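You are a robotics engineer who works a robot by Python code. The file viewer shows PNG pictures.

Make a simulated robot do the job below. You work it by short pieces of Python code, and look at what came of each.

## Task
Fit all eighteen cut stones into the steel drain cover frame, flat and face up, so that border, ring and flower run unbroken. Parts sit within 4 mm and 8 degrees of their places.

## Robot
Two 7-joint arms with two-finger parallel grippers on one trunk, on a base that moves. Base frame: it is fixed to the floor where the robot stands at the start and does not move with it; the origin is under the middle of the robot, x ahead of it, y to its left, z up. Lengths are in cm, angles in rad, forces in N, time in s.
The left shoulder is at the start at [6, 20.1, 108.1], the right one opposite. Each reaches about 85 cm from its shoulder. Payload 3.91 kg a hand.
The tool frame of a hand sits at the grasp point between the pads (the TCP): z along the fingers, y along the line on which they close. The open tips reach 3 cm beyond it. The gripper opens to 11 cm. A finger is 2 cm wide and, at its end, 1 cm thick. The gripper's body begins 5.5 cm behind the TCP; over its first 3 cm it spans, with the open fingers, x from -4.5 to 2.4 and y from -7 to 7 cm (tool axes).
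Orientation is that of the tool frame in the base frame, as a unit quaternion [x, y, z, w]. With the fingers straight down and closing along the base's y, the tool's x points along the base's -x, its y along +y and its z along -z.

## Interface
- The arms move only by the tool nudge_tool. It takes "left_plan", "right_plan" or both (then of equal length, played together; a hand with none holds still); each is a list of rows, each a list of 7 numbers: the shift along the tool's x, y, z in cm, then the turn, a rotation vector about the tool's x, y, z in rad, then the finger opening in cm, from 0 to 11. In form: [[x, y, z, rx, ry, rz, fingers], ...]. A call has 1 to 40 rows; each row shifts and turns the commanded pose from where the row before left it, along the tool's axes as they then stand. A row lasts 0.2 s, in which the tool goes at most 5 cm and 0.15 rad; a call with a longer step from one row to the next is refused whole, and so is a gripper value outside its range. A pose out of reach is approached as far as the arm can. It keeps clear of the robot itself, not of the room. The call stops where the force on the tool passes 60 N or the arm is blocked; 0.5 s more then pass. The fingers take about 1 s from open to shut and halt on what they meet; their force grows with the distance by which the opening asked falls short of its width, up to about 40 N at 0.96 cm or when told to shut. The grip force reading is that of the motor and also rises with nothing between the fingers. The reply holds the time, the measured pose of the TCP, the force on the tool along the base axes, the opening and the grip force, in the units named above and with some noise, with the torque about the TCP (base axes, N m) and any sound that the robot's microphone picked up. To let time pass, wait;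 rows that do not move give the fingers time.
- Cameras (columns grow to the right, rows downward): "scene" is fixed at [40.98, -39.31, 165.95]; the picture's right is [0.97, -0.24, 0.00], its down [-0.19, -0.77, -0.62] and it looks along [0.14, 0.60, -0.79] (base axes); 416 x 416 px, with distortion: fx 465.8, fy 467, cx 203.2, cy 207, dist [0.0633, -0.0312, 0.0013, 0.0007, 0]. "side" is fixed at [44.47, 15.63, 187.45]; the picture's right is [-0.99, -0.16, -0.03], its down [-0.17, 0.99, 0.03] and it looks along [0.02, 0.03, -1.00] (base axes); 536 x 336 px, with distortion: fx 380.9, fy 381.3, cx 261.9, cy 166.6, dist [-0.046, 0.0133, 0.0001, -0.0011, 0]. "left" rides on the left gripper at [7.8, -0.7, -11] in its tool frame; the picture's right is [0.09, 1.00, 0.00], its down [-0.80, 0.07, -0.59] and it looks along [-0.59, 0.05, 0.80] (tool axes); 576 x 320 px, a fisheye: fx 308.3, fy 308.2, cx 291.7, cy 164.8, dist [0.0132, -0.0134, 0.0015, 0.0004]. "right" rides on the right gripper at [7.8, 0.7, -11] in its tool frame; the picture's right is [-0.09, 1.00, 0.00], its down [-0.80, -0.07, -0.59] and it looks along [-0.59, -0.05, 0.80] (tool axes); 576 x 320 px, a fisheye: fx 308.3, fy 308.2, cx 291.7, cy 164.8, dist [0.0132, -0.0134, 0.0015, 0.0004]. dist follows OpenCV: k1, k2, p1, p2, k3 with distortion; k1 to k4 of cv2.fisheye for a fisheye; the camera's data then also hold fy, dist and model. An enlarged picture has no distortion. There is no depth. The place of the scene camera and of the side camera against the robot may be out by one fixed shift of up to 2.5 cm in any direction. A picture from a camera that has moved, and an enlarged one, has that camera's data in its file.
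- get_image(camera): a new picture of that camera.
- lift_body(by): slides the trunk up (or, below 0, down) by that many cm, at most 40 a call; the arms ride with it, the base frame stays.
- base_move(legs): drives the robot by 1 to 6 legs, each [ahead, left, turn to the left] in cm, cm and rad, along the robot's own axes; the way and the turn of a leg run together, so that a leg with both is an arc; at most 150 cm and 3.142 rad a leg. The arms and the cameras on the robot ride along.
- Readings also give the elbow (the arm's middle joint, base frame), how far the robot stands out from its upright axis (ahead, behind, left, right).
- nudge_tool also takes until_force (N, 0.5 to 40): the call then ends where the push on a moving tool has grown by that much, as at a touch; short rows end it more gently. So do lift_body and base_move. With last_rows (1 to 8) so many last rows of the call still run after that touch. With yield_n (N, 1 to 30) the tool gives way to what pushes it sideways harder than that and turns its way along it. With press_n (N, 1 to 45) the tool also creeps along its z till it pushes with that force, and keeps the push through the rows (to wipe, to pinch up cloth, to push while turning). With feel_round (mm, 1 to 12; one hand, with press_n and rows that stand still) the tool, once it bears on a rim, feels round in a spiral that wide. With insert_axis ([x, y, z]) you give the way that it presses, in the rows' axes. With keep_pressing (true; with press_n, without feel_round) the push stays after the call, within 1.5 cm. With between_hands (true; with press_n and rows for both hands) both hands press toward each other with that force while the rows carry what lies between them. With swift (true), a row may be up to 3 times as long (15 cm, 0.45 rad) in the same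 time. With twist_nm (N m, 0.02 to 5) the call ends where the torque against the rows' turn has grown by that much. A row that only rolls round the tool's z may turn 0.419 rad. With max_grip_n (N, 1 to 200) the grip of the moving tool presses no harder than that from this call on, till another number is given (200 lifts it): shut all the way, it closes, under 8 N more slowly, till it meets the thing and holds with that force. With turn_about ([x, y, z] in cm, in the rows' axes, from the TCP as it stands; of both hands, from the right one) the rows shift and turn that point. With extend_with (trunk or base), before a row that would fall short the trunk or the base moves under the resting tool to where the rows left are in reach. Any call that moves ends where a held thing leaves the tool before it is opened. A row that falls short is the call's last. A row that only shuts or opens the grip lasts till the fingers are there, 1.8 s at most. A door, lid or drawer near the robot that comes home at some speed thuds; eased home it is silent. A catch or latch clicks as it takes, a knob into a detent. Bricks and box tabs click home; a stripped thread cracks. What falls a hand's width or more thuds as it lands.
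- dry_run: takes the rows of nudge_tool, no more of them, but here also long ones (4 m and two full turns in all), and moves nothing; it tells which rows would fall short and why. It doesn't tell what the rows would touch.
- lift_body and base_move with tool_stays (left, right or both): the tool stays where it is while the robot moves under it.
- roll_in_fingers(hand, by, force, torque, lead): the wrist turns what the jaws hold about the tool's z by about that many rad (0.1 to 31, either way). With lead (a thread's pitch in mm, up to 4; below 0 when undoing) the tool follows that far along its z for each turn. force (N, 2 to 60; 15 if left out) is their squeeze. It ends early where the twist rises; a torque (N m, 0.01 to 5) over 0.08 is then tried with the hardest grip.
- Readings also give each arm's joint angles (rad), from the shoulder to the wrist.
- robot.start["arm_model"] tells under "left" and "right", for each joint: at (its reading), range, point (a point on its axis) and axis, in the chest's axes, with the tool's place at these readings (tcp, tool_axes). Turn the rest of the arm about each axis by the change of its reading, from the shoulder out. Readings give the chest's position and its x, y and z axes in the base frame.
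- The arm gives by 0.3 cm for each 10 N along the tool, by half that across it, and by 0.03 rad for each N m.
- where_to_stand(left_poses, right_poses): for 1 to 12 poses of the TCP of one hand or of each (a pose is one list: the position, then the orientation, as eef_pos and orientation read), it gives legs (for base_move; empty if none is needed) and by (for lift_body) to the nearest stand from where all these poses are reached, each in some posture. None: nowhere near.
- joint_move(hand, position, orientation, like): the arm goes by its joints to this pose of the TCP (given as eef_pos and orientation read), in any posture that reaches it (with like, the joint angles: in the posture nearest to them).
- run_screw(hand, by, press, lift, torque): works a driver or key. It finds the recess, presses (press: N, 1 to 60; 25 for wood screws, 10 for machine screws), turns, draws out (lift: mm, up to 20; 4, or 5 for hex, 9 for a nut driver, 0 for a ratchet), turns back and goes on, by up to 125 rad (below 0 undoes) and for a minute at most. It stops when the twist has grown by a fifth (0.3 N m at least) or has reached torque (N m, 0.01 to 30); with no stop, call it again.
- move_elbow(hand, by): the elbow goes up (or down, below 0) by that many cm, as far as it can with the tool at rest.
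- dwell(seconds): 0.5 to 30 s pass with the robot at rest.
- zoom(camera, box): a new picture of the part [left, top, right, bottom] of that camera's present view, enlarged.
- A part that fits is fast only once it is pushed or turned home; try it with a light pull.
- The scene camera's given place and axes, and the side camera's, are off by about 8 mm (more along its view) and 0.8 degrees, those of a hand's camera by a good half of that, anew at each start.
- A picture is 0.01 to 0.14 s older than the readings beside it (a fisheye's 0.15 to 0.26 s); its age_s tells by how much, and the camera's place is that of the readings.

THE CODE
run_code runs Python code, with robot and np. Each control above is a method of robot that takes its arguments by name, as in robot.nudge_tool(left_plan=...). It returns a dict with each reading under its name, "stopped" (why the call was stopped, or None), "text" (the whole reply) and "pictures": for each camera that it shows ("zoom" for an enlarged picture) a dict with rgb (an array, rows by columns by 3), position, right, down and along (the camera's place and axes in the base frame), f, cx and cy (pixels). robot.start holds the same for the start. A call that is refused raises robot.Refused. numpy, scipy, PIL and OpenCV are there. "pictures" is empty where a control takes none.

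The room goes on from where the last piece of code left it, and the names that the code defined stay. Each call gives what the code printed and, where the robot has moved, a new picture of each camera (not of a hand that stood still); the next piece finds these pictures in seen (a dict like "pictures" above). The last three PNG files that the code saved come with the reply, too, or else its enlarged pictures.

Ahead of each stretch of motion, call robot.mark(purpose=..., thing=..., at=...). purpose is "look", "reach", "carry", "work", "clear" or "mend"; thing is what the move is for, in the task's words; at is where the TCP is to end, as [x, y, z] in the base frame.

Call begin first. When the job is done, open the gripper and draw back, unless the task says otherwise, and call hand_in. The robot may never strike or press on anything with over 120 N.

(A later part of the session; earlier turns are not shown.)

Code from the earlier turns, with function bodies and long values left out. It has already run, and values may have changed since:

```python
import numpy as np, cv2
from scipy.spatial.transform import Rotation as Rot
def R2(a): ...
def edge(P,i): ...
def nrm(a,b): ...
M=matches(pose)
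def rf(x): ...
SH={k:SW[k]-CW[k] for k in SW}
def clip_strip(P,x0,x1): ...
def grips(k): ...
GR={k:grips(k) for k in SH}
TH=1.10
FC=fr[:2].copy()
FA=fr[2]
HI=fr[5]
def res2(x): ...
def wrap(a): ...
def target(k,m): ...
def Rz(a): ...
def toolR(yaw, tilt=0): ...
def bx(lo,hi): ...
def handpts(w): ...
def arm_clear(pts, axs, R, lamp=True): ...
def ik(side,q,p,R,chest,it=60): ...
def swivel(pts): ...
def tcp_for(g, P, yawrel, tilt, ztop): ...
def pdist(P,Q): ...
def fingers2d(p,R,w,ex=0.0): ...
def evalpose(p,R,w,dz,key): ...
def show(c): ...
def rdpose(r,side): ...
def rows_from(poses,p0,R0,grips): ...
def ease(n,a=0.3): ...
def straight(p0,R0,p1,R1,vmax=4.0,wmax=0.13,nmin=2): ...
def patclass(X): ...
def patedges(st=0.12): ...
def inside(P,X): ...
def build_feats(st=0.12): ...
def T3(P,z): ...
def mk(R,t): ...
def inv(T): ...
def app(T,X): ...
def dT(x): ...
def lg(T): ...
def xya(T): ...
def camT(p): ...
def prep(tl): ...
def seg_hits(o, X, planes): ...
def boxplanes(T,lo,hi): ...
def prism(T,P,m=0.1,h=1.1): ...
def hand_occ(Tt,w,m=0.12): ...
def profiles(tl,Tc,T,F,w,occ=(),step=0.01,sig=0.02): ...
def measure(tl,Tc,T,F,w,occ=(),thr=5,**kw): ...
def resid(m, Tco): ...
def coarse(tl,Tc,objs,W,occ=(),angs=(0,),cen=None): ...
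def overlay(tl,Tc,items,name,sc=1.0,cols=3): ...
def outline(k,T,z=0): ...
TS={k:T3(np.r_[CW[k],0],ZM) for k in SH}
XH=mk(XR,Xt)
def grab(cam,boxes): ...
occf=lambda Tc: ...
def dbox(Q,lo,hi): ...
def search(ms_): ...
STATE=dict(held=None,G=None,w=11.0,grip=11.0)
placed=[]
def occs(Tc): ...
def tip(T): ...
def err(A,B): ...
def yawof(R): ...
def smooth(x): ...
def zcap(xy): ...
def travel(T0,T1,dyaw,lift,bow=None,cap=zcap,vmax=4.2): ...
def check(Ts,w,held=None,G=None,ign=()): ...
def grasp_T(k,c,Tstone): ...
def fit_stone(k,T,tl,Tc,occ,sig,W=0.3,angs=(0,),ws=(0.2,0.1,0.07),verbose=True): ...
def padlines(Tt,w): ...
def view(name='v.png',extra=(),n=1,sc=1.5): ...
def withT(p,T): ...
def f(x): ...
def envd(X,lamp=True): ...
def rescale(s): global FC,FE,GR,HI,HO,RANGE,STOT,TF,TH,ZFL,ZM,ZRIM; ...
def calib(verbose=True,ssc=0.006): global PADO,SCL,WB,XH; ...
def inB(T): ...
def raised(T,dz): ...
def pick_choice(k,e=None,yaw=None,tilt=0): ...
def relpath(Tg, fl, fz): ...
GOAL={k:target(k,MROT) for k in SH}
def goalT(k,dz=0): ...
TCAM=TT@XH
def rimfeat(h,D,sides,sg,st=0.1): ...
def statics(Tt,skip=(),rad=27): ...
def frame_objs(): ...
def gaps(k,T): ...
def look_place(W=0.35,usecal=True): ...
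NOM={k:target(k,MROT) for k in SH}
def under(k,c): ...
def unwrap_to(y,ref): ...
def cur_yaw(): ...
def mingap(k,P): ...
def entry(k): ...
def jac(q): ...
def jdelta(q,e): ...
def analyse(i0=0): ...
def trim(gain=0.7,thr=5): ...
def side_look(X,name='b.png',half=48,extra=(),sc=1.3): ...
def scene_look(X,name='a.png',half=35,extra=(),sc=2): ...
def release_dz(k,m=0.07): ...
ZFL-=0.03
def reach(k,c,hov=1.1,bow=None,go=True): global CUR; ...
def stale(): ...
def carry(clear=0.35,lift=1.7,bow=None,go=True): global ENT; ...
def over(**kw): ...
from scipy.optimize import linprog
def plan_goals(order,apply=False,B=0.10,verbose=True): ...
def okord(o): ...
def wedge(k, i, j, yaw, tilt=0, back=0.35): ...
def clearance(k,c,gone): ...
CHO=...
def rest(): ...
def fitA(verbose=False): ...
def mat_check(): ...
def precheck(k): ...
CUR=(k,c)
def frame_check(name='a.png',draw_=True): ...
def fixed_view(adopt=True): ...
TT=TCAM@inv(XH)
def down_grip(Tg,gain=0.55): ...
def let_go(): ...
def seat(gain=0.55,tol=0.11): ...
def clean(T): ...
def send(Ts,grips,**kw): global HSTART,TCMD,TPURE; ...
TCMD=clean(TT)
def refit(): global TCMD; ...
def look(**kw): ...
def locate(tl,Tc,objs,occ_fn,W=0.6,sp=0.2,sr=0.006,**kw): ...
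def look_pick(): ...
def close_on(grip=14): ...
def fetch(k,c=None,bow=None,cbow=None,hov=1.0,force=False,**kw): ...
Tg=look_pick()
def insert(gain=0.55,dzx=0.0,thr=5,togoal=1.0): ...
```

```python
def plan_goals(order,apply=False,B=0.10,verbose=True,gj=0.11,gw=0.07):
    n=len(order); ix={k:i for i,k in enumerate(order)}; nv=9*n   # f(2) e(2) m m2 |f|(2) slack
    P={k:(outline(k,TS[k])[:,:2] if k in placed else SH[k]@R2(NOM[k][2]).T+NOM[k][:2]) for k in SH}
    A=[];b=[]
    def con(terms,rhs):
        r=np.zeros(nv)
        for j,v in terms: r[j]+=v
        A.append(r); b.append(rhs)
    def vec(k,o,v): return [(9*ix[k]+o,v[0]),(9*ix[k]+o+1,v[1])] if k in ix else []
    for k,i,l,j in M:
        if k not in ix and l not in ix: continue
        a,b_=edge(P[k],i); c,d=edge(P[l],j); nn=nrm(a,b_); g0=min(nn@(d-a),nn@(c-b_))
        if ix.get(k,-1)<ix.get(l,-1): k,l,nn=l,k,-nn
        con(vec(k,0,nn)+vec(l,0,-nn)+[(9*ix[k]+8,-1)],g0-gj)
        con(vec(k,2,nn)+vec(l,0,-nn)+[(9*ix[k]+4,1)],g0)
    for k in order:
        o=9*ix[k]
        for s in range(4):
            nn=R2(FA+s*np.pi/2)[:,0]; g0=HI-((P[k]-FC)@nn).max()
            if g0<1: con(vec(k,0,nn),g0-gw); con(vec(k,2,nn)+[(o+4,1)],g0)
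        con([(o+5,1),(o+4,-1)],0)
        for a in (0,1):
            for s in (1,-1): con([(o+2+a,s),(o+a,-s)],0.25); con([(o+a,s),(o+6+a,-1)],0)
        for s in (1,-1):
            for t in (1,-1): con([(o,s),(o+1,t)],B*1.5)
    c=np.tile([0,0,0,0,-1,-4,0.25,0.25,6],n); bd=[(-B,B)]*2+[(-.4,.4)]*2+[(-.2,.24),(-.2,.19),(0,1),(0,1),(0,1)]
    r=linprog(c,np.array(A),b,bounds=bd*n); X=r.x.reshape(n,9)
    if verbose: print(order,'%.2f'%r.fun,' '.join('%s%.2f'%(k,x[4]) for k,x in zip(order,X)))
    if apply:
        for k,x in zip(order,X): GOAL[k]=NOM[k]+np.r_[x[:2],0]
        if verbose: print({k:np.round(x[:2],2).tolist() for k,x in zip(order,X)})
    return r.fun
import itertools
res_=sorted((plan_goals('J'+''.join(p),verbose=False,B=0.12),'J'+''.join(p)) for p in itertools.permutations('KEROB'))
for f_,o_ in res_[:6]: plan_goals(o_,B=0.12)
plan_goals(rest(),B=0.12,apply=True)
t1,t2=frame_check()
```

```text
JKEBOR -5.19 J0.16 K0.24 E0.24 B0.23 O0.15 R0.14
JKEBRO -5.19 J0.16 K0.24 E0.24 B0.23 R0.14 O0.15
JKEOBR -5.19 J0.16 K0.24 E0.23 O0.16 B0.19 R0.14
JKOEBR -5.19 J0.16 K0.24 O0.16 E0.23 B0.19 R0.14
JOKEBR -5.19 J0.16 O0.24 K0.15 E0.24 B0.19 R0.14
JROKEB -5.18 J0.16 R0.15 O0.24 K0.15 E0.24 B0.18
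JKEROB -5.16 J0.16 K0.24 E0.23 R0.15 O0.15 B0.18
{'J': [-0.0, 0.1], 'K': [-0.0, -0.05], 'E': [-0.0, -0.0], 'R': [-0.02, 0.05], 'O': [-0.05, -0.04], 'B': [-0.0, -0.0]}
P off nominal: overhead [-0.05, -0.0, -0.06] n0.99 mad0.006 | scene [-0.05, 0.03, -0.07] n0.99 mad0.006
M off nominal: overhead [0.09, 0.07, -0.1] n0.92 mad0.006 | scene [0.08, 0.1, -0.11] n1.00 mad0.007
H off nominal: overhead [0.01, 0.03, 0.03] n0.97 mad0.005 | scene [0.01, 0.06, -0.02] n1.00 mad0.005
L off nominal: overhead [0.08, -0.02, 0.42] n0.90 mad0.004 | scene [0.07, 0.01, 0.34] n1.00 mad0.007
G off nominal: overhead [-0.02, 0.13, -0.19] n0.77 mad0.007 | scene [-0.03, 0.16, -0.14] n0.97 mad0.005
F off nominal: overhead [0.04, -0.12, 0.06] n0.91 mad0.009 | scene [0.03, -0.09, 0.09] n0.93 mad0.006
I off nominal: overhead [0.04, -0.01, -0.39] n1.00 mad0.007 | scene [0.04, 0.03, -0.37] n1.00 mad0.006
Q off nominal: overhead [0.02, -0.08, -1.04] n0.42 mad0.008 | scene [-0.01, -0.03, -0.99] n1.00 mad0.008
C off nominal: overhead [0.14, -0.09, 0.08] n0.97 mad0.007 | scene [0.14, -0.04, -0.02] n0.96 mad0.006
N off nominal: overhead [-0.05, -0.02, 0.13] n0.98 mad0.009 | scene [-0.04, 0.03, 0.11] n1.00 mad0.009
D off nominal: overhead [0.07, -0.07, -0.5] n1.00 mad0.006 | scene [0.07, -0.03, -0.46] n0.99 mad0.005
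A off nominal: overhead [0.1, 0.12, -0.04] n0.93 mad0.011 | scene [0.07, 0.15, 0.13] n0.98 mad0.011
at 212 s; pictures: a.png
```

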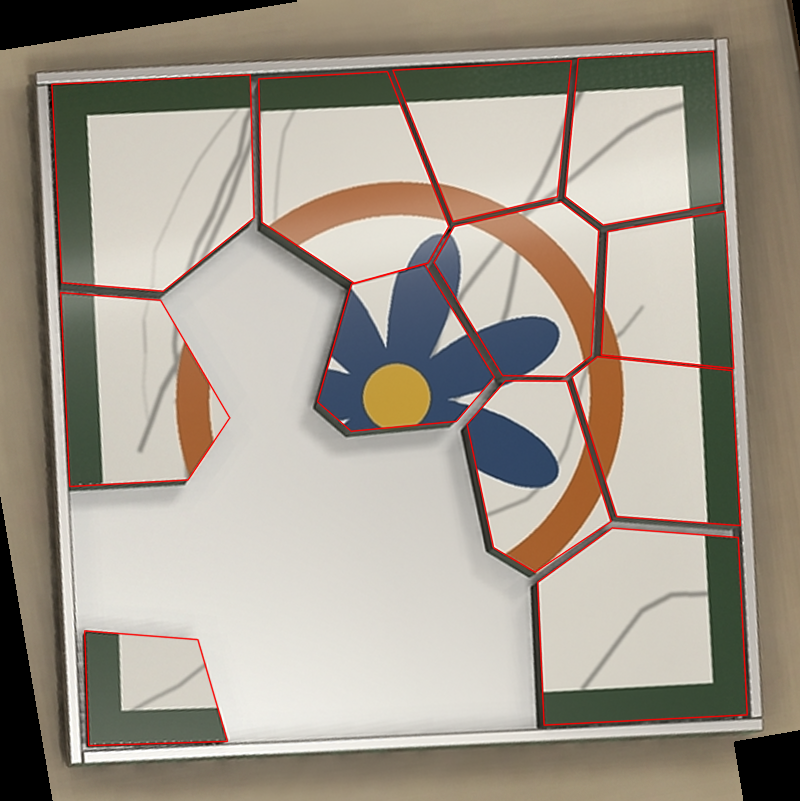

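```python
TT=TCAM@inv(XH); Tg=grasp_T('J',CHO['J'],TS['J']); down_grip(Tg); over(clear=0.4); view(sc=0.8)
```

```text
t=212.7 rows=5 w=6.40 gf=0.0 F= [-0.3, -0.3, 0.0] q [0.29, 0.13, -0.18, 1.32, -0.29, 1.53, 1.13] chest z 80.0 
 at grasp [-0.021, 0.107, -0.066, -0.003, -0.003, -0.004]
 t=214.2 rows=1 w=5.43 gf=11.5 F= [-0.7, 0.0, -0.4] q [0.29, 0.13, -0.18, 1.32, -0.28, 1.53, 1.13] chest z 80.0 
  stone J n=206/210 mad=0.005 d= [-0.01, 0.049, 0.018, 0.006, -0.001, -0.002] sd [0.004, 0.011, 0.021, 0.004, 0.005, 0.002]
 depth 0.369  stone w 5.52
 entry offset [0.01 0.05] gap 0.16 (at goal 0.11)
 check wall 4.9 shelf 3.3 drawer 14.7 jlim 0.34 ikerr -0.01 stones 0.40 A q_end [-0.22, 0.52, 0.45, 1.24, -0.5, 1.65, -0.78]
 yaw 93>-82 rows 36
 t=221.5 rows=36 w=5.43 gf=11.7 F= [0.5, -0.4, -0.2] q [-0.21, 0.52, 0.47, 1.24, -0.5, 1.65, -0.77] chest z 80.01 
locate n=1278/1400 mad=0.008 coarse [0.01 0.04 0.  ] sd [0.015 0.013 0.005]
 vision-reading [0.002, -0.043, -0.06, -0.002, 0.004, -0.003]  vision-cmd [-0.042, -0.028, 0.012, -0.002, -0.0, 0.002]
  stone J n=190/210 mad=0.006 d= [-0.002, -0.001, -0.008, -0.005, -0.003, -0.0] sd [0.004, 0.009, 0.016, 0.004, 0.005, 0.002]
 off goal [-0.034, 0.024, 0.081] above floor 1.530 tilt [0.003, -0.003] tip-top 1.169 gaps {'P': 0.22, 'M': 0.21, 'G': 0.16, 'A': 0.13}
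off entry [-0.045 -0.028  0.081] dz 0.55 slip [ 0.002  0.001 -0.008 -0.005 -0.003 -0.   ]
at 222 s; pictures: scene, left, side, v.png
```

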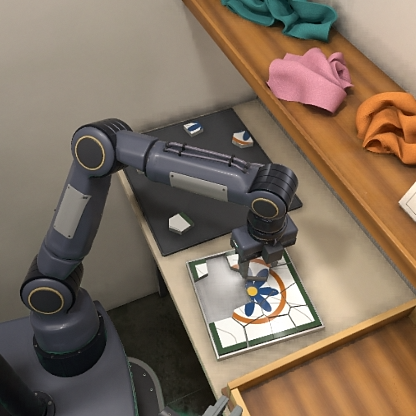

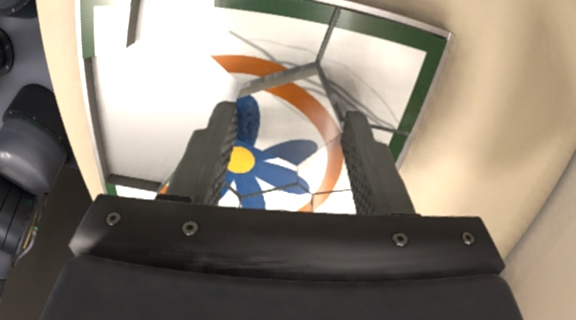

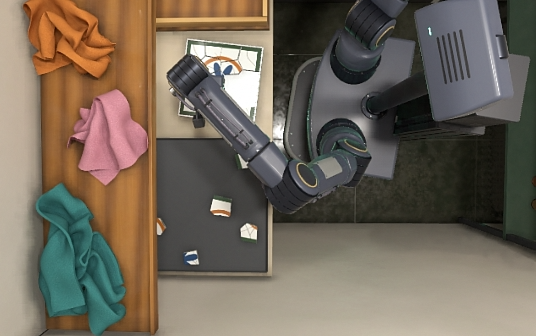

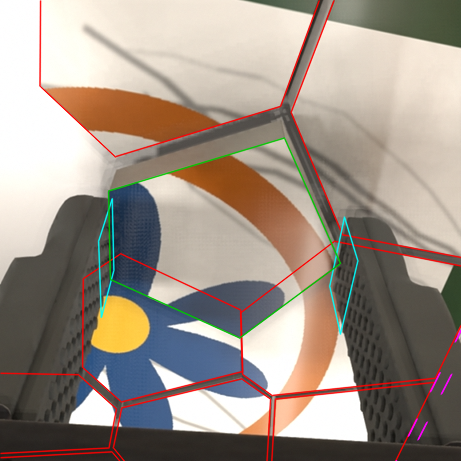

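```python
CHO['K']=wedge('K',1,4,0)
def fetch(k,c=None,bow=None,cbow=None,hov=1.0,force=False,**kw):
    c=c or CHO[k]; assert precheck(k)>0.3 or force,'stone not seen from the fixed cameras'
    reach(k,c,bow=bow,hov=hov); Tg=look_pick(); fixed_view(); calib(False)
    globals()['TT']=TCAM@inv(XH)
    plan_goals(rest(),apply=True,B=0.11)
    down_grip(Tg); over(bow=cbow,**kw)
if seat(tol=0.14): fetch('K',clear=0.4)
view(sc=0.8)
```

```text
t=223.7 rows=7 w=5.43 gf=12.1 F= [0.0, 0.1, -0.4] q [-0.2, 0.52, 0.46, 1.27, -0.5, 1.62, -0.77] chest z 80.01 
locate n=1207/1300 mad=0.009 coarse [0.02 0.08 0.  ] sd [0.014 0.014 0.006]
 vision-reading [-0.044, -0.106, -0.132, -0.002, 0.004, -0.001]  vision-cmd [-0.033, -0.035, 0.007, 0.0, 0.002, 0.003]
  stone J n=169/210 mad=0.005 d= [0.002, 0.003, 0.006, 0.0, -0.002, -0.001] sd [0.004, 0.009, 0.017, 0.004, 0.005, 0.003]
 off goal [-0.014, -0.019, 0.021] above floor 0.555 tilt [0.005, -0.002] tip-top 0.188 gaps {'P': 0.18, 'M': 0.23, 'G': 0.21, 'A': 0.09}
 t=224.7 rows=2 w=6.04 gf=0.1 F= [0.2, 0.1, -0.1] q [-0.2, 0.52, 0.47, 1.27, -0.5, 1.63, -0.78] chest z 80.01 
 SET J off goal [0.007, 0.019, -0.061] dz 0.043 tilt [0.013, -0.006] moved [0.021, 0.038, -0.001] {'P': 0.18, 'M': 0.19, 'G': 0.19, 'A': 0.13}
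 precheck K [0.98, 0.01]
 check wall 13.2 shelf 3.6 drawer 15.1 jlim 0.35 ikerr -0.01 stones 1.00 K q_end [0.24, 0.04, 0.08, 1.48, -0.35, 1.56, -0.17]
 t=229.0 rows=19 w=5.93 gf=0.0 F= [0.5, 1.0, 0.3] q [0.22, 0.04, 0.06, 1.49, -0.34, 1.55, -0.17] chest z 80.01 
locate n=848/851 mad=0.006 coarse [-0.    0.06  0.  ] sd [0.005 0.009 0.004]
 vision-reading [0.001, -0.101, 0.007, 0.001, 0.003, 0.001]  vision-cmd [-0.071, -0.18, 0.009, -0.001, -0.001, 0.001]
  stone K n=264/265 mad=0.004 d= [0.0, 0.002, 0.0, 0.0, 0.0, 0.001] sd [0.003, 0.002, 0.001, 0.0, 0.0, 0.001]
 to grasp [0.072, 0.182, -1.429, 0.001, 0.001, -0.0]
 overhead changes {} | last J [0.   0.11] {'P': 0.18, 'M': 0.19, 'G': 0.19, 'A': 0.13}
KEROB -4.37 K0.24 E0.23 R0.15 O0.15 B0.18
{'K': [-0.0, -0.05], 'E': [-0.0, -0.0], 'R': [-0.02, 0.05], 'O': [-0.05, -0.04], 'B': [-0.0, -0.0]}
 t=230.2 rows=5 w=5.93 gf=0.0 F= [0.1, -0.2, -0.2] q [0.23, 0.05, 0.05, 1.53, -0.34, 1.5, -0.18] chest z 80.01 
 at grasp [-0.145, 0.025, 0.098, 0.001, 0.001, 0.0]
 t=231.7 rows=1 w=5.01 gf=12.1 F= [1.6, -0.6, 1.7] q [0.23, 0.05, 0.05, 1.53, -0.34, 1.51, -0.18] chest z 80.01 
  stone K n=217/217 mad=0.003 d= [-0.02, 0.0, 0.004, 0.001, 0.003, -0.0] sd [0.009, 0.003, 0.016, 0.004, 0.003, 0.001]
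 depth 0.515  stone w 5.03
 entry offset [0.09 0.15] gap 0.24 (at goal 0.11)
 check wall 13.2 shelf 6.8 drawer 11.9 jlim 0.38 ikerr -0.00 stones 0.40 D q_end [-0.3, 0.37, 0.54, 1.52, -0.41, 1.58, -0.58]
 yaw -0>-84 rows 21
 t=236.8 rows=21 w=5.01 gf=11.9 F= [0.4, 0.1, -0.9] q [-0.28, 0.37, 0.57, 1.52, -0.42, 1.58, -0.57] chest z 79.97 
locate n=1731/1865 mad=0.010 coarse [0.04 0.04 0.  ] sd [0.01  0.015 0.008]
 vision-reading [-0.054, -0.037, 0.035, 0.001, 0.001, -0.001]  vision-cmd [0.055, -0.009, 0.165, -0.004, -0.006, -0.001]
  stone K n=172/217 mad=0.002 d= [-0.001, 0.005, 0.004, -0.0, 0.006, 0.0] sd [0.009, 0.003, 0.014, 0.006, 0.005, 0.002]
 off goal [0.137, 0.15, -0.036] above floor 1.698 tilt [-0.005, -0.001] tip-top 1.175 gaps {'N': 0.25, 'D': 0.19, 'near': 0.27}
off entry [ 0.05  -0.001 -0.036] dz 0.54 slip [-0.006 -0.001  0.004 -0.     0.006  0.   ]
at 237 s; pictures: scene, left, side, v.png
```

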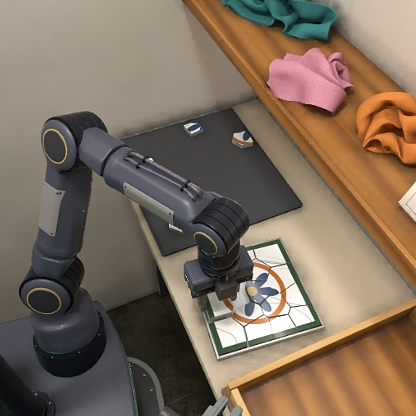

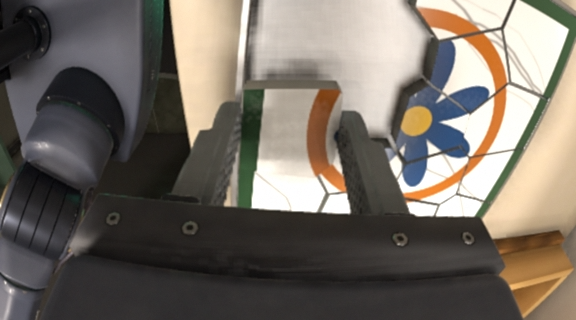

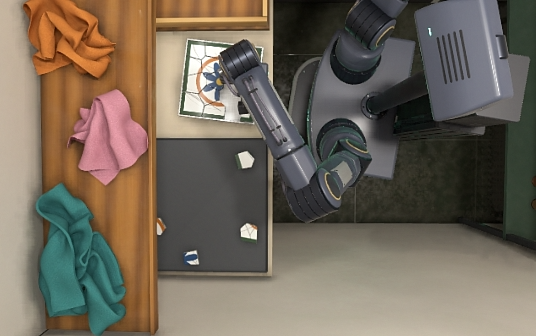

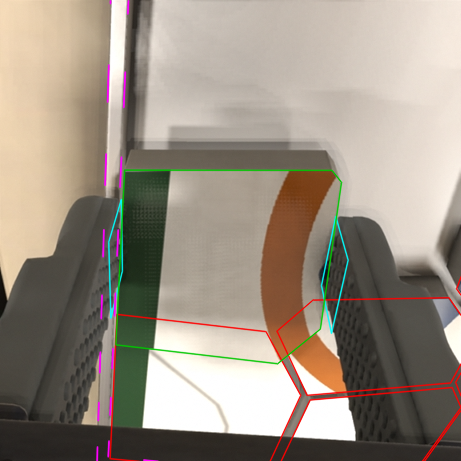

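```python
def insert(gain=0.55,dzx=0.0,thr=5,togoal=1.0):
    k,c=CUR; G=STATE['G']; T=TT@G; dz=release_dz(k)+dzx; now=xya(T)
    d=ENT-now; d[2]=wrap(d[2]); P1=now+gain*d; sh=GOAL[k]-ENT
    z0=T[2,3]; z1=ZFL+TH+dz+0.4*err(TT,TCMD)[2]; zin=ZFL+TH+0.92
    tl_=Rot.from_rotvec(np.r_[np.cross(T[:3,2],[0,0,1])[:2]*0.6,0]).as_matrix()
    def pose_(P,z): return TCMD@inv(TT)@mk(Rz(wrap(P[2]-now[2]))@tl_@T[:3,:3],np.r_[P[:2],z])@inv(G)
    Ts=[pose_(P1,z0-0.08)]
    for f in (.25,.6,.88,1):
        z=z0-0.08+(z1-z0+0.08)*f; Ts.append(pose_(P1+sh*togoal*(1 if f==1 else np.clip((zin-z)/0.4,0,0.6)),z))
    Ts+=[Ts[-1]]*2
    r=send(Ts,[0]*len(Ts),until_force=thr); return look_place(0.25)
GOAL['K']=GOAL['K']+[0,-0.03,0]
if seat(tol=0.09): fetch('E',hov=0.9,clear=0.42)
view(sc=0.8)
```

```text
t=238.3 rows=7 w=5.01 gf=11.8 F= [0.1, -0.2, -0.6] q [-0.28, 0.38, 0.57, 1.55, -0.42, 1.55, -0.56] chest z 79.97 
locate n=1601/1741 mad=0.010 coarse [ 0.08 -0.1   0.  ] sd [0.009 0.014 0.008]
 vision-reading [-0.041, 0.074, -0.019, -0.001, 0.001, 0.0]  vision-cmd [-0.016, 0.017, -0.032, 0.0, 0.002, -0.001]
  stone K n=200/217 mad=0.003 d= [-0.001, -0.001, -0.002, -0.003, 0.001, -0.0] sd [0.008, 0.003, 0.014, 0.006, 0.003, 0.001]
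 off goal [-0.043, 0.027, -0.021] above floor 0.423 tilt [0.008, -0.005] tip-top -0.096 gaps {'N': 0.11, 'D': 0.27, 'near': 0.07}
 t=239.2 rows=2 w=5.68 gf=0.1 F= [0.1, -0.4, -0.3] q [-0.28, 0.37, 0.57, 1.56, -0.42, 1.55, -0.56] chest z 79.97 
 SET K off goal [-0.035, 0.025, 0.065] dz 0.016 tilt [0.002, 0.002] moved [0.008, -0.001, 0.001] {'N': 0.11, 'D': 0.27, 'near': 0.09}
 precheck E [0.99, 0.99]
 check wall 2.5 shelf 2.4 drawer 12.1 jlim 0.36 ikerr -0.01 stones 0.82 E q_end [0.32, 0.4, -0.14, 0.91, -0.38, 1.65, 1.37]
 t=247.3 rows=37 w=4.68 gf=0.0 F= [0.1, 0.9, 0.4] q [0.3, 0.4, -0.18, 0.92, -0.36, 1.65, 1.36] chest z 79.89 
locate n=354/368 mad=0.007 coarse [-0.03 -0.03  0.  ] sd [0.016 0.024 0.011]
 vision-reading [0.026, 0.042, 0.003, -0.001, -0.001, -0.0]  vision-cmd [-0.007, 0.094, -0.122, -0.006, 0.001, -0.007]
  stone E n=148/148 mad=0.007 d= [-0.001, -0.001, -0.0, -0.0, -0.0, -0.002] sd [0.004, 0.003, 0.001, 0.0, 0.0, 0.003]
 to grasp [0.005, -0.096, -1.198, 0.006, -0.001, 0.005]
 overhead changes {} | last K [-0.03 -0.05] {'N': 0.11, 'D': 0.26, 'near': 0.1}
EROB -3.37 E0.24 R0.15 O0.15 B0.18
{'E': [-0.0, -0.0], 'R': [-0.02, 0.05], 'O': [-0.05, -0.04], 'B': [-0.0, -0.0]}
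 t=248.5 rows=5 w=4.68 gf=0.1 F= [-0.2, -0.1, -0.5] q [0.3, 0.39, -0.18, 0.97, -0.37, 1.6, 1.38] chest z 79.89 
 at grasp [-0.002, 0.052, 0.035, -0.003, 0.0, -0.004]
 t=250.0 rows=1 w=3.70 gf=11.6 F= [0.6, 0.1, 0.5] q [0.3, 0.39, -0.18, 0.96, -0.36, 1.6, 1.38] chest z 79.88 
  stone E n=109/109 mad=0.010 d= [0.01, 0.006, 0.008, 0.005, -0.001, -0.006] sd [0.016, 0.027, 0.037, 0.005, 0.006, 0.006]
 depth 0.409  stone w 3.80
 entry offset [0.03 0.01] gap 0.23 (at goal 0.20)
 check wall 3.1 shelf 2.0 drawer 8.7 jlim 0.28 ikerr -0.01 stones 0.42 A q_end [-0.55, 0.5, 0.21, 1.31, -0.43, 1.68, 2.48]
 yaw 108>98 rows 23
 t=255.5 rows=23 w=3.70 gf=10.7 F= [0.1, 0.0, -0.8] q [-0.54, 0.5, 0.23, 1.32, -0.44, 1.68, 2.49] chest z 79.92 
locate n=2386/2458 mad=0.008 coarse [-0.05  0.04  0.  ] sd [0.008 0.009 0.004]
 vision-reading [0.032, -0.023, -0.039, 0.001, -0.0, 0.0]  vision-cmd [-0.083, -0.031, 0.118, -0.0, -0.003, 0.0]
  stone E n=107/109 mad=0.010 d= [0.004, -0.001, -0.002, -0.005, -0.001, -0.003] sd [0.012, 0.015, 0.019, 0.004, 0.006, 0.006]
 off goal [-0.051, -0.02, -0.134] above floor 1.663 tilt [-0.002, 0.005] tip-top 1.258 gaps {'D': 0.23, 'A': 0.31, 'K': 0.14}
off entry [-0.079 -0.032 -0.134] dz 0.72 slip [ 0.004 -0.    -0.002 -0.005 -0.001 -0.003]
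at 255 s; pictures: scene, left, side, v.png
```

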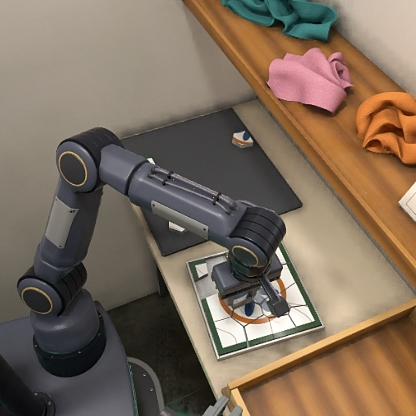

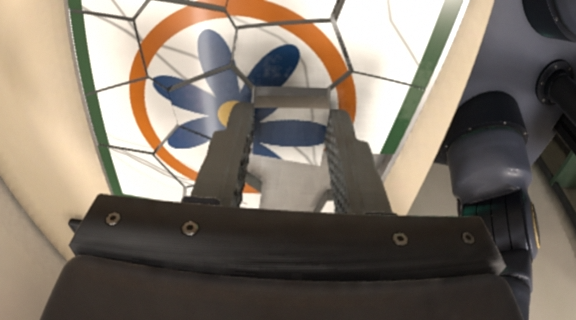

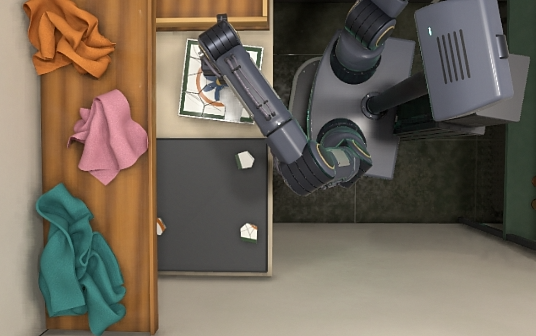

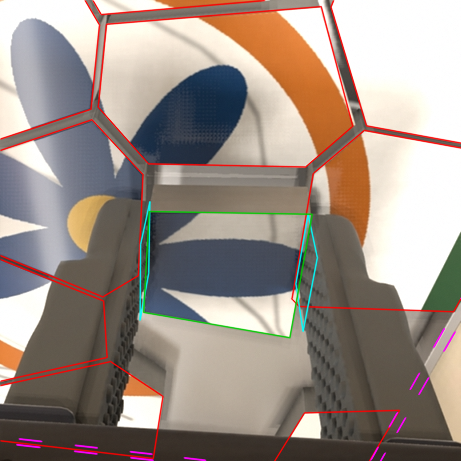

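```python
GOAL['E']=GOAL['E']+[0.02,-0.06,0]
if seat(tol=0.11): fetch('R',clear=0.38)
view(sc=0.8)
```

```text
t=257.0 rows=7 w=3.70 gf=11.6 F= [-0.3, 0.1, -0.9] q [-0.53, 0.5, 0.22, 1.34, -0.43, 1.66, 2.49] chest z 79.92 
locate n=2339/2398 mad=0.009 coarse [-0.07 -0.07  0.  ] sd [0.007 0.008 0.004]
 vision-reading [0.054, 0.082, -0.021, 0.001, -0.0, 0.001]  vision-cmd [-0.042, 0.112, 0.006, -0.001, 0.005, -0.001]
  stone E n=108/109 mad=0.007 d= [0.001, 0.002, -0.0, -0.002, 0.0, 0.0] sd [0.011, 0.015, 0.019, 0.004, 0.006, 0.005]
 off goal [-0.004, 0.127, -0.106] above floor 0.667 tilt [0.007, 0.005] tip-top 0.259 gaps {'D': 0.3, 'A': 0.24, 'K': 0.22}
 t=257.6 rows=2 w=3.70 gf=11.2 F= [0.3, 0.3, -0.9] q [-0.54, 0.5, 0.22, 1.34, -0.44, 1.65, 2.5] chest z 79.92 
locate n=2343/2408 mad=0.008 coarse [-0.08 -0.05  0.  ] sd [0.007 0.008 0.004]
 vision-reading [0.087, 0.089, -0.062, -0.0, 0.002, 0.001]  vision-cmd [-0.057, 0.116, 0.009, -0.004, 0.002, -0.002]
  stone E n=108/109 mad=0.007 d= [0.001, -0.001, 0.001, -0.0, 0.0, 0.0] sd [0.012, 0.015, 0.019, 0.004, 0.006, 0.006]
 off goal [-0.022, 0.076, -0.103] above floor 0.701 tilt [0.001, 0.006] tip-top 0.294 gaps {'D': 0.25, 'A': 0.27, 'K': 0.2}
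 t=258.6 rows=2 w=4.38 gf=0.1 F= [0.2, 0.0, -0.2] q [-0.54, 0.5, 0.22, 1.34, -0.44, 1.65, 2.5] chest z 79.92 
 SET E off goal [-0.044, 0.014, 0.137] dz -0.047 tilt [0.008, -0.004] moved [-0.022, -0.062, 0.004] {'A': 0.29, 'K': 0.17}
 precheck R [0.99, 0.24]
 check wall 13.1 shelf 8.4 drawer 8.8 jlim 0.32 ikerr -0.01 stones 1.00 R q_end [0.02, -0.06, 0.25, 1.73, -0.32, 1.56, -0.87]
 t=265.1 rows=32 w=5.67 gf=0.0 F= [0.8, -0.3, 0.7] q [-0.02, -0.06, 0.21, 1.74, -0.33, 1.55, -0.87] chest z 79.92 
locate n=155/155 mad=0.005 coarse [0.09 0.03 0.  ] sd [0.047 0.047 0.029]
 vision-reading [-0.078, -0.004, 0.012, 0.0, 0.001, -0.001]  vision-cmd [0.035, -0.042, -0.035, 0.001, -0.005, 0.001]
  stone R n=155/155 mad=0.006 d= [0.0, 0.0, -0.0, -0.0, -0.0, 0.001] sd [0.003, 0.003, 0.001, 0.0, 0.0, 0.003]
 to grasp [-0.035, 0.041, -1.385, -0.001, 0.005, 0.0]
 overhead changes {} | last E [-0.01 -0.05] {'D': 0.2, 'A': 0.27, 'K': 0.18}
ROB -2.35 R0.15 O0.15 B0.18
{'R': [-0.02, 0.05], 'O': [-0.05, -0.04], 'B': [-0.0, -0.0]}
 t=266.3 rows=5 w=5.67 gf=0.0 F= [0.1, 0.0, -0.8] q [-0.01, -0.07, 0.2, 1.78, -0.33, 1.51, -0.87] chest z 79.92 
 at grasp [0.114, -0.025, -0.048, -0.002, 0.005, -0.001]
 t=267.7 rows=1 w=4.74 gf=11.0 F= [-0.7, -0.3, 1.6] q [-0.01, -0.06, 0.2, 1.77, -0.33, 1.51, -0.87] chest z 79.93 
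 (no landmarks: pose from readings)
  stone R n=128/128 mad=0.003 d= [-0.05, -0.042, -0.056, -0.003, -0.005, 0.001] sd [0.009, 0.013, 0.027, 0.005, 0.005, 0.003]
 depth 0.279  stone w 4.82
 entry offset [ 0.02 -0.05] gap 0.14 (at goal 0.09)
 check wall 13.0 shelf 9.0 drawer 17.4 jlim 0.38 ikerr -0.00 stones 0.38 G q_end [-0.25, 0.24, 0.33, 1.55, -0.36, 1.57, 0.66]
 yaw -63>3 rows 18
 t=271.4 rows=18 w=4.74 gf=11.5 F= [0.8, 1.5, -0.6] q [-0.2, 0.24, 0.39, 1.56, -0.38, 1.56, 0.67] chest z 79.96 
locate n=1875/2081 mad=0.011 coarse [ 0.01 -0.14  0.  ] sd [0.01  0.012 0.008]
 vision-reading [0.021, 0.094, -0.072, 0.0, -0.0, -0.002]  vision-cmd [0.043, 0.01, -0.149, -0.002, -0.003, -0.005]
  stone R n=103/128 mad=0.003 d= [-0.0, 0.003, -0.01, 0.002, 0.004, 0.001] sd [0.007, 0.01, 0.017, 0.005, 0.007, 0.003]
 off goal [0.066, -0.039, -0.259] above floor 1.349 tilt [-0.0, 0.005] tip-top 1.082 gaps {'G': 0.1, 'Q': 0.19, 'left': 0.1}
off entry [ 0.043  0.01  -0.259] dz 0.28 slip [ 0.002  0.001 -0.01   0.002  0.004  0.001]
at 271 s; pictures: scene, left, side, v.png
```

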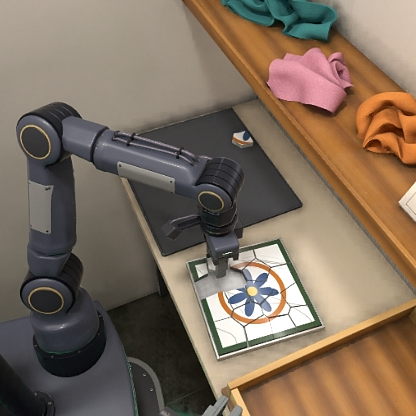

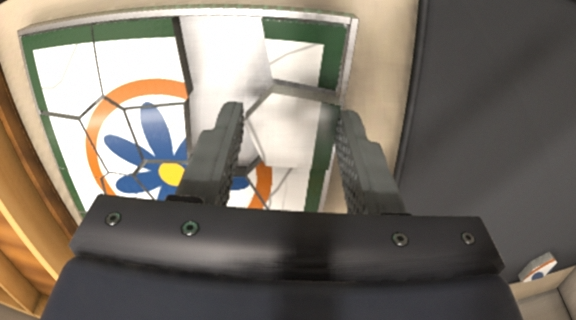

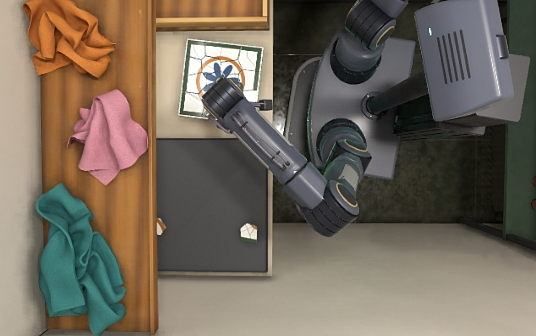

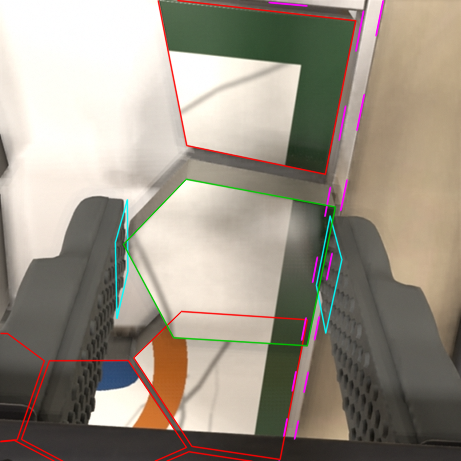

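```python
ok=seat(tol=0.14)
print(ok, rest(), placed)
view(sc=0.8)
```

```text
t=273.0 rows=7 w=4.74 gf=12.2 F= [0.0, 0.1, 0.7] q [-0.2, 0.25, 0.39, 1.59, -0.39, 1.52, 0.69] chest z 79.96 
locate n=1751/1976 mad=0.011 coarse [-0.01 -0.01  0.  ] sd [0.009 0.011 0.008]
 vision-reading [0.003, 0.032, -0.003, -0.0, 0.001, -0.0]  vision-cmd [0.073, 0.014, -0.224, 0.004, -0.005, 0.001]
  stone R n=117/128 mad=0.004 d= [-0.011, 0.002, -0.005, -0.001, 0.006, 0.0] sd [0.007, 0.009, 0.017, 0.005, 0.006, 0.003]
 off goal [0.039, 0.016, 0.256] above floor 0.135 tilt [-0.001, 0.002] tip-top -0.131 gaps {'G': 0.11, 'Q': 0.14, 'left': 0.05}
 t=273.8 rows=2 w=5.34 gf=0.0 F= [0.3, -0.6, -1.1] q [-0.2, 0.25, 0.39, 1.59, -0.39, 1.53, 0.69] chest z 79.96 
 SET R off goal [0.092, -0.049, 0.183] dz -0.071 tilt [-0.01, 0.003] moved [0.053, -0.065, -0.001] {'G': 0.07, 'Q': 0.2, 'left': 0.12}
True OB ['P', 'M', 'H', 'L', 'G', 'F', 'I', 'Q', 'C', 'N', 'D', 'A', 'J', 'K', 'E', 'R']
at 274 s; pictures: scene, left, side, v.png
```

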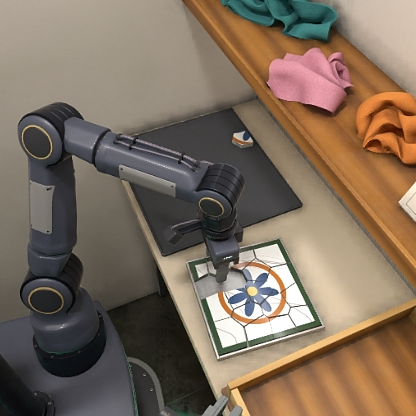

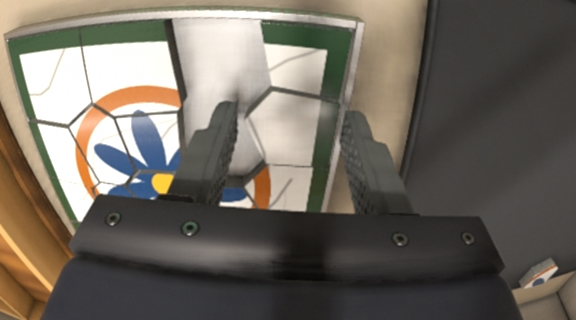

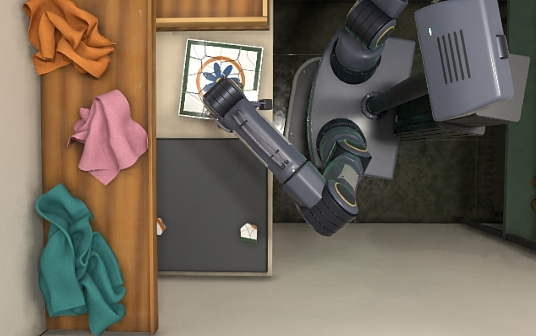

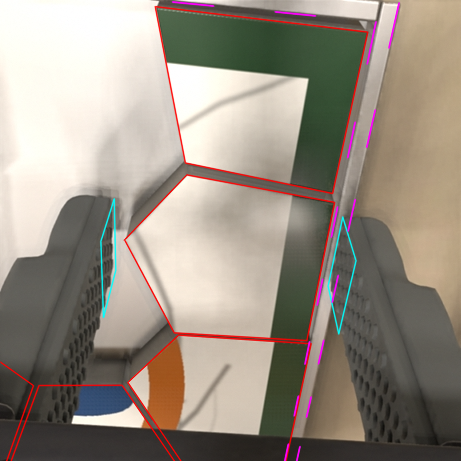

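```python
import inspect
print(CHO['O'])
fetch('O',clear=0.4)
view(sc=0.8)
```

```text
{'g': {'k': 'O', 'e': 0, 'phi': np.float64(0.18545620944323657), 's': np.float64(-0.65), 'q': 0.7, 'w': np.float64(4.387971541120143), 'c': array([-0.052,  0.652]), 'typ': 'w'}, 'yr': np.float64(-1.38534011735166), 'tl': np.float64(0.0)}
 precheck O [1.0, 0.01]
 check wall 1.8 shelf 9.0 drawer 17.8 jlim 0.39 ikerr -0.00 stones 1.00 O q_end [0.27, -0.12, -0.15, 1.58, -0.34, 1.54, -1.83]
 t=278.2 rows=19 w=5.34 gf=0.0 F= [0.0, 0.5, 0.3] q [0.24, -0.12, -0.17, 1.57, -0.34, 1.55, -1.82] chest z 80.09 
locate n=385/389 mad=0.008 coarse [-0.06 -0.03  0.  ] sd [0.016 0.032 0.022]
 vision-reading [0.082, 0.024, 0.001, 0.001, 0.001, -0.002]  vision-cmd [0.167, -0.114, 0.045, 0.0, -0.002, -0.003]
  stone O n=175/175 mad=0.002 d= [-0.001, -0.001, -0.0, 0.0, 0.0, -0.003] sd [0.003, 0.003, 0.001, 0.0, 0.0, 0.002]
 to grasp [-0.166, 0.113, -1.465, -0.0, 0.002, -0.001]
 overhead changes {} | last R [0.08 0.01] {'G': 0.07, 'Q': 0.2, 'left': 0.12}
OB -1.47 O0.15 B0.15
{'O': [-0.03, -0.04], 'B': [-0.0, -0.0]}
 t=279.4 rows=5 w=5.34 gf=0.1 F= [0.2, -0.2, 0.4] q [0.25, -0.13, -0.18, 1.62, -0.34, 1.5, -1.83] chest z 80.09 
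 at grasp [-0.008, 0.066, -0.02, -0.0, 0.002, -0.0]
 t=281.0 rows=1 w=4.30 gf=11.7 F= [0.4, 0.3, -0.5] q [0.25, -0.13, -0.18, 1.62, -0.34, 1.5, -1.83] chest z 80.09 
  stone O n=126/126 mad=0.003 d= [0.005, 0.022, 0.046, 0.002, 0.0, -0.003] sd [0.008, 0.024, 0.041, 0.005, 0.005, 0.003]
 depth 0.465  stone w 4.39
 entry offset [ 0.04 -0.02] gap 0.14 (at goal 0.10)
 check wall 2.1 shelf 12.0 drawer 14.2 jlim 0.38 ikerr -0.00 stones 0.40 K q_end [-0.23, 0.26, 0.52, 1.61, -0.38, 1.56, 1.04]
 yaw -79>14 rows 23
 t=285.6 rows=23 w=4.30 gf=12.1 F= [-0.8, -0.6, -0.7] q [-0.25, 0.24, 0.49, 1.61, -0.37, 1.56, 1.02] chest z 80.09 
locate n=1255/1355 mad=0.010 coarse [ 0.07 -0.05  0.  ] sd [0.016 0.02  0.011]
 vision-reading [-0.036, 0.029, -0.054, -0.001, 0.002, -0.001]  vision-cmd [-0.0, 0.029, 0.052, -0.006, -0.001, -0.005]
  stone O n=120/126 mad=0.005 d= [0.003, -0.002, -0.004, 0.008, 0.008, -0.005] sd [0.009, 0.012, 0.019, 0.004, 0.006, 0.003]
 off goal [0.045, 0.006, -0.551] above floor 1.575 tilt [0.007, 0.014] tip-top 1.112 gaps {'Q': 0.13, 'K': 0.14, 'R': 0.23, 'near': 0.11}
off entry [ 0.002  0.027 -0.551] dz 0.67 slip [-0.002 -0.002 -0.004  0.008  0.008 -0.005]
at 286 s; pictures: scene, left, side, v.png
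```

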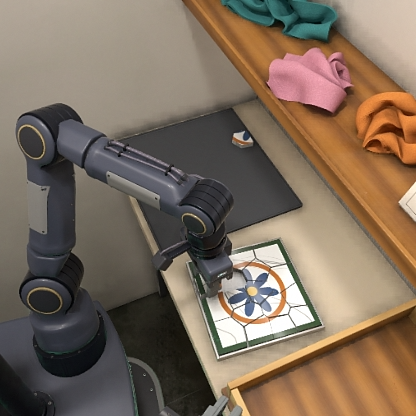

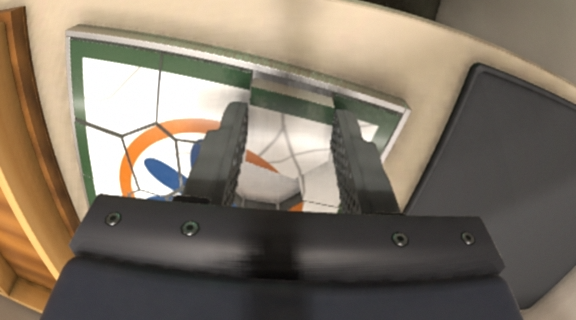

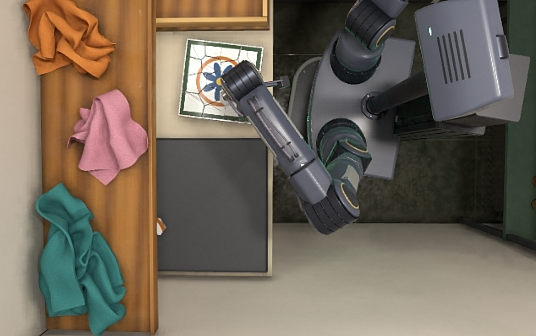

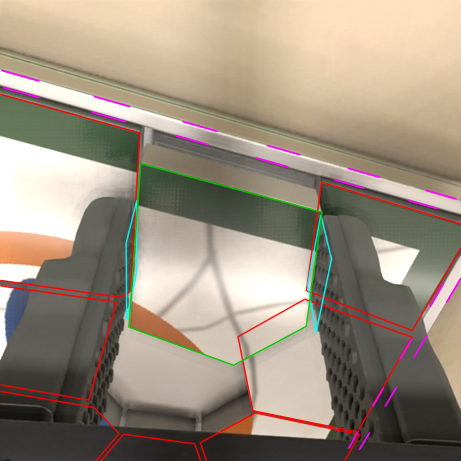

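```python
ok=seat(tol=0.14)
print(ok, rest(), placed)
view(sc=0.8)
```

```text
t=287.2 rows=7 w=4.30 gf=11.1 F= [0.0, -0.4, -0.3] q [-0.26, 0.25, 0.48, 1.64, -0.38, 1.54, 1.04] chest z 80.09 
locate n=1207/1331 mad=0.009 coarse [ 0.02 -0.07  0.  ] sd [0.015 0.019 0.01 ]
 vision-reading [0.011, 0.019, -0.101, -0.002, 0.002, -0.001]  vision-cmd [0.084, 0.007, 0.025, 0.0, 0.001, -0.001]
  stone O n=121/126 mad=0.006 d= [-0.001, -0.001, 0.002, 0.001, 0.001, -0.001] sd [0.009, 0.012, 0.019, 0.004, 0.006, 0.003]
 off goal [0.082, -0.002, -0.084] above floor 0.670 tilt [0.006, 0.001] tip-top 0.203 gaps {'Q': 0.14, 'K': 0.15, 'R': 0.22, 'near': 0.16}
 t=288.8 rows=2 w=5.00 gf=0.0 F= [0.7, 0.4, 0.7] q [-0.26, 0.25, 0.48, 1.64, -0.38, 1.54, 1.04] chest z 80.09 
 SET O off goal [0.053, -0.01, 0.231] dz -0.057 tilt [0.003, 0.001] moved [-0.029, -0.008, 0.006] {'Q': 0.13, 'K': 0.15, 'R': 0.24, 'near': 0.13}
True B ['P', 'M', 'H', 'L', 'G', 'F', 'I', 'Q', 'C', 'N', 'D', 'A', 'J', 'K', 'E', 'R', 'O']
at 289 s; pictures: scene, left, side, v.png
```

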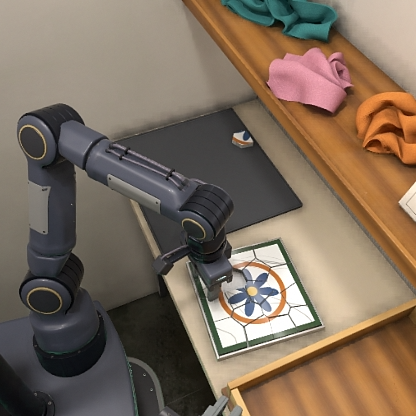

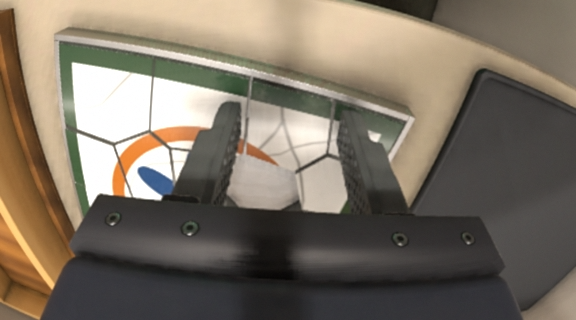

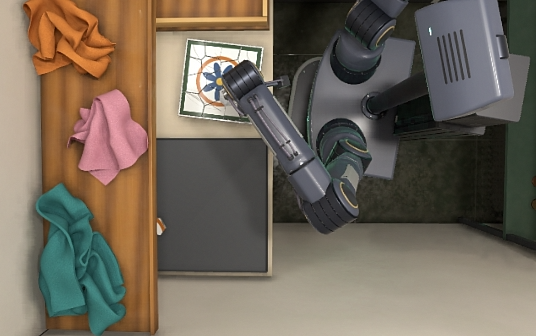

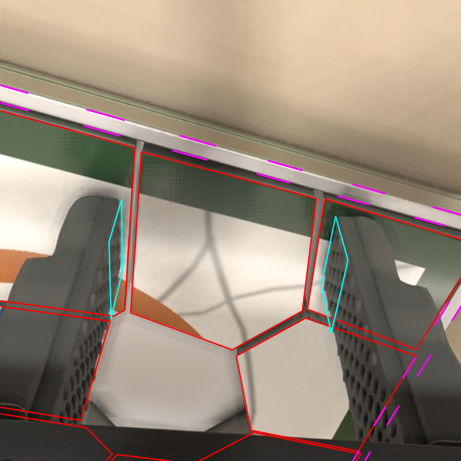

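```python
import inspect
for g in GR['B']: print({k:(np.round(v,2).tolist() if not isinstance(v,str) else v) for k,v in g.items()})
print('cur yaw',np.degrees(cur_yaw()))
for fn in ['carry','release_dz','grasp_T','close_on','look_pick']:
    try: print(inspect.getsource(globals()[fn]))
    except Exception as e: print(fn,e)
for args in [(3,1,6),(3,1,0),(1,98,0)]:
    c=pick_choice('B',*args); print(args,c and (np.degrees(c['yr']),c['g']['w'],c['g']['q']))
    if c: reach('B',c,hov=0.7,go=False)
```

```text
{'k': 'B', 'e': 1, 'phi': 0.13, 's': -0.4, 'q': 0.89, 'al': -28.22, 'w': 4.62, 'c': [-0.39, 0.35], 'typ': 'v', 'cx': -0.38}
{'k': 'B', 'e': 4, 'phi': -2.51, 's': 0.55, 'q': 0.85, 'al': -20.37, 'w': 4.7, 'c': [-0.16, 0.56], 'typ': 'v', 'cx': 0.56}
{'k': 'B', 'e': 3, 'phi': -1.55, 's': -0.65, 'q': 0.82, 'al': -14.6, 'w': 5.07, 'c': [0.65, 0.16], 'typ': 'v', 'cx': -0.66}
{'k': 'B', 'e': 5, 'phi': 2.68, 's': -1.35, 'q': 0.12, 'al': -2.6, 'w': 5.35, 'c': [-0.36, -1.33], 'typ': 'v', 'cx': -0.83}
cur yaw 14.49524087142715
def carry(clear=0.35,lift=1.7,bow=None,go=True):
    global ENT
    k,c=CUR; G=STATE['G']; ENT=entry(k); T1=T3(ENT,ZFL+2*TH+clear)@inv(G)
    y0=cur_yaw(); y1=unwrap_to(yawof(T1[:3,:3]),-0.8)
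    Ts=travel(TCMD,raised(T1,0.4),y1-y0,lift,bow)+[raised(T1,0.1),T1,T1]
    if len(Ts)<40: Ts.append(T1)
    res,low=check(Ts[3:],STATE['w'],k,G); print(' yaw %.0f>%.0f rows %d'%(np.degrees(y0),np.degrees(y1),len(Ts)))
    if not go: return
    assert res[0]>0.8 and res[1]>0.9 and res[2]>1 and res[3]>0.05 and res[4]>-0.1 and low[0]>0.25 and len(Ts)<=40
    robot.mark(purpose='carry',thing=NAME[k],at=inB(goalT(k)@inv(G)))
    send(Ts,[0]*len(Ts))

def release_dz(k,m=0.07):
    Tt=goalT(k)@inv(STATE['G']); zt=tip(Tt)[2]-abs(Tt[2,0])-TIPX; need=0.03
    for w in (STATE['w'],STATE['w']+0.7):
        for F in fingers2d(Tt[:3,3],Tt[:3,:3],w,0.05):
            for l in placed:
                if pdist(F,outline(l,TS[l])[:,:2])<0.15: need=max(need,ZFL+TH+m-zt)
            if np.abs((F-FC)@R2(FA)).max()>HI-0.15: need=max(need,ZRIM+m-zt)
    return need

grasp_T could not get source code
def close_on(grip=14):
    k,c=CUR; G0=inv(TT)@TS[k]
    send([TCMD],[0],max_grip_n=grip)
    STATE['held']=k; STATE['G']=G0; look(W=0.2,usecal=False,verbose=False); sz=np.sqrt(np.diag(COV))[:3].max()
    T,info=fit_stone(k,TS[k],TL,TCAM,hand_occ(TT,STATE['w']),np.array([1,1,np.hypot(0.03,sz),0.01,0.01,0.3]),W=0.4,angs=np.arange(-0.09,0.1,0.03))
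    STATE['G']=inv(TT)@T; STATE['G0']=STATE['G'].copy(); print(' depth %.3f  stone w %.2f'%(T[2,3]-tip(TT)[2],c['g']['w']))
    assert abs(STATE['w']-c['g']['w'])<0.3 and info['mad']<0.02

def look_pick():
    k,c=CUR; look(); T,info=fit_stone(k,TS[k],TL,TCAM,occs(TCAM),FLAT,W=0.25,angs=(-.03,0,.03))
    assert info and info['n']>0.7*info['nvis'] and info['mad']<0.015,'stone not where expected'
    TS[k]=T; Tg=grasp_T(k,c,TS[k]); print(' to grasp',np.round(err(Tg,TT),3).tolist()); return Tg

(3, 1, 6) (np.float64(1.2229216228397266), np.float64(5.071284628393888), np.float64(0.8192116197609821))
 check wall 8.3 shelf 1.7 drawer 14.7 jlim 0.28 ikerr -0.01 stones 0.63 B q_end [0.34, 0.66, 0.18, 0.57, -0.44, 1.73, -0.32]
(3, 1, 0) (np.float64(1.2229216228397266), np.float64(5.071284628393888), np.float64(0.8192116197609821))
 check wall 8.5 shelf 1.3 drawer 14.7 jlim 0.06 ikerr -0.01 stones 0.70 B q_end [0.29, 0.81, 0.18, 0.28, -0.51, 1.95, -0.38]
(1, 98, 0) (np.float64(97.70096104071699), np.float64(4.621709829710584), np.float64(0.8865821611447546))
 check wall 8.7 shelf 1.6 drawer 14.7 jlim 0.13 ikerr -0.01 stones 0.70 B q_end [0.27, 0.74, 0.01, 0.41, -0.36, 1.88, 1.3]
at 289 s; pictures: none, as the robot has not moved
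```

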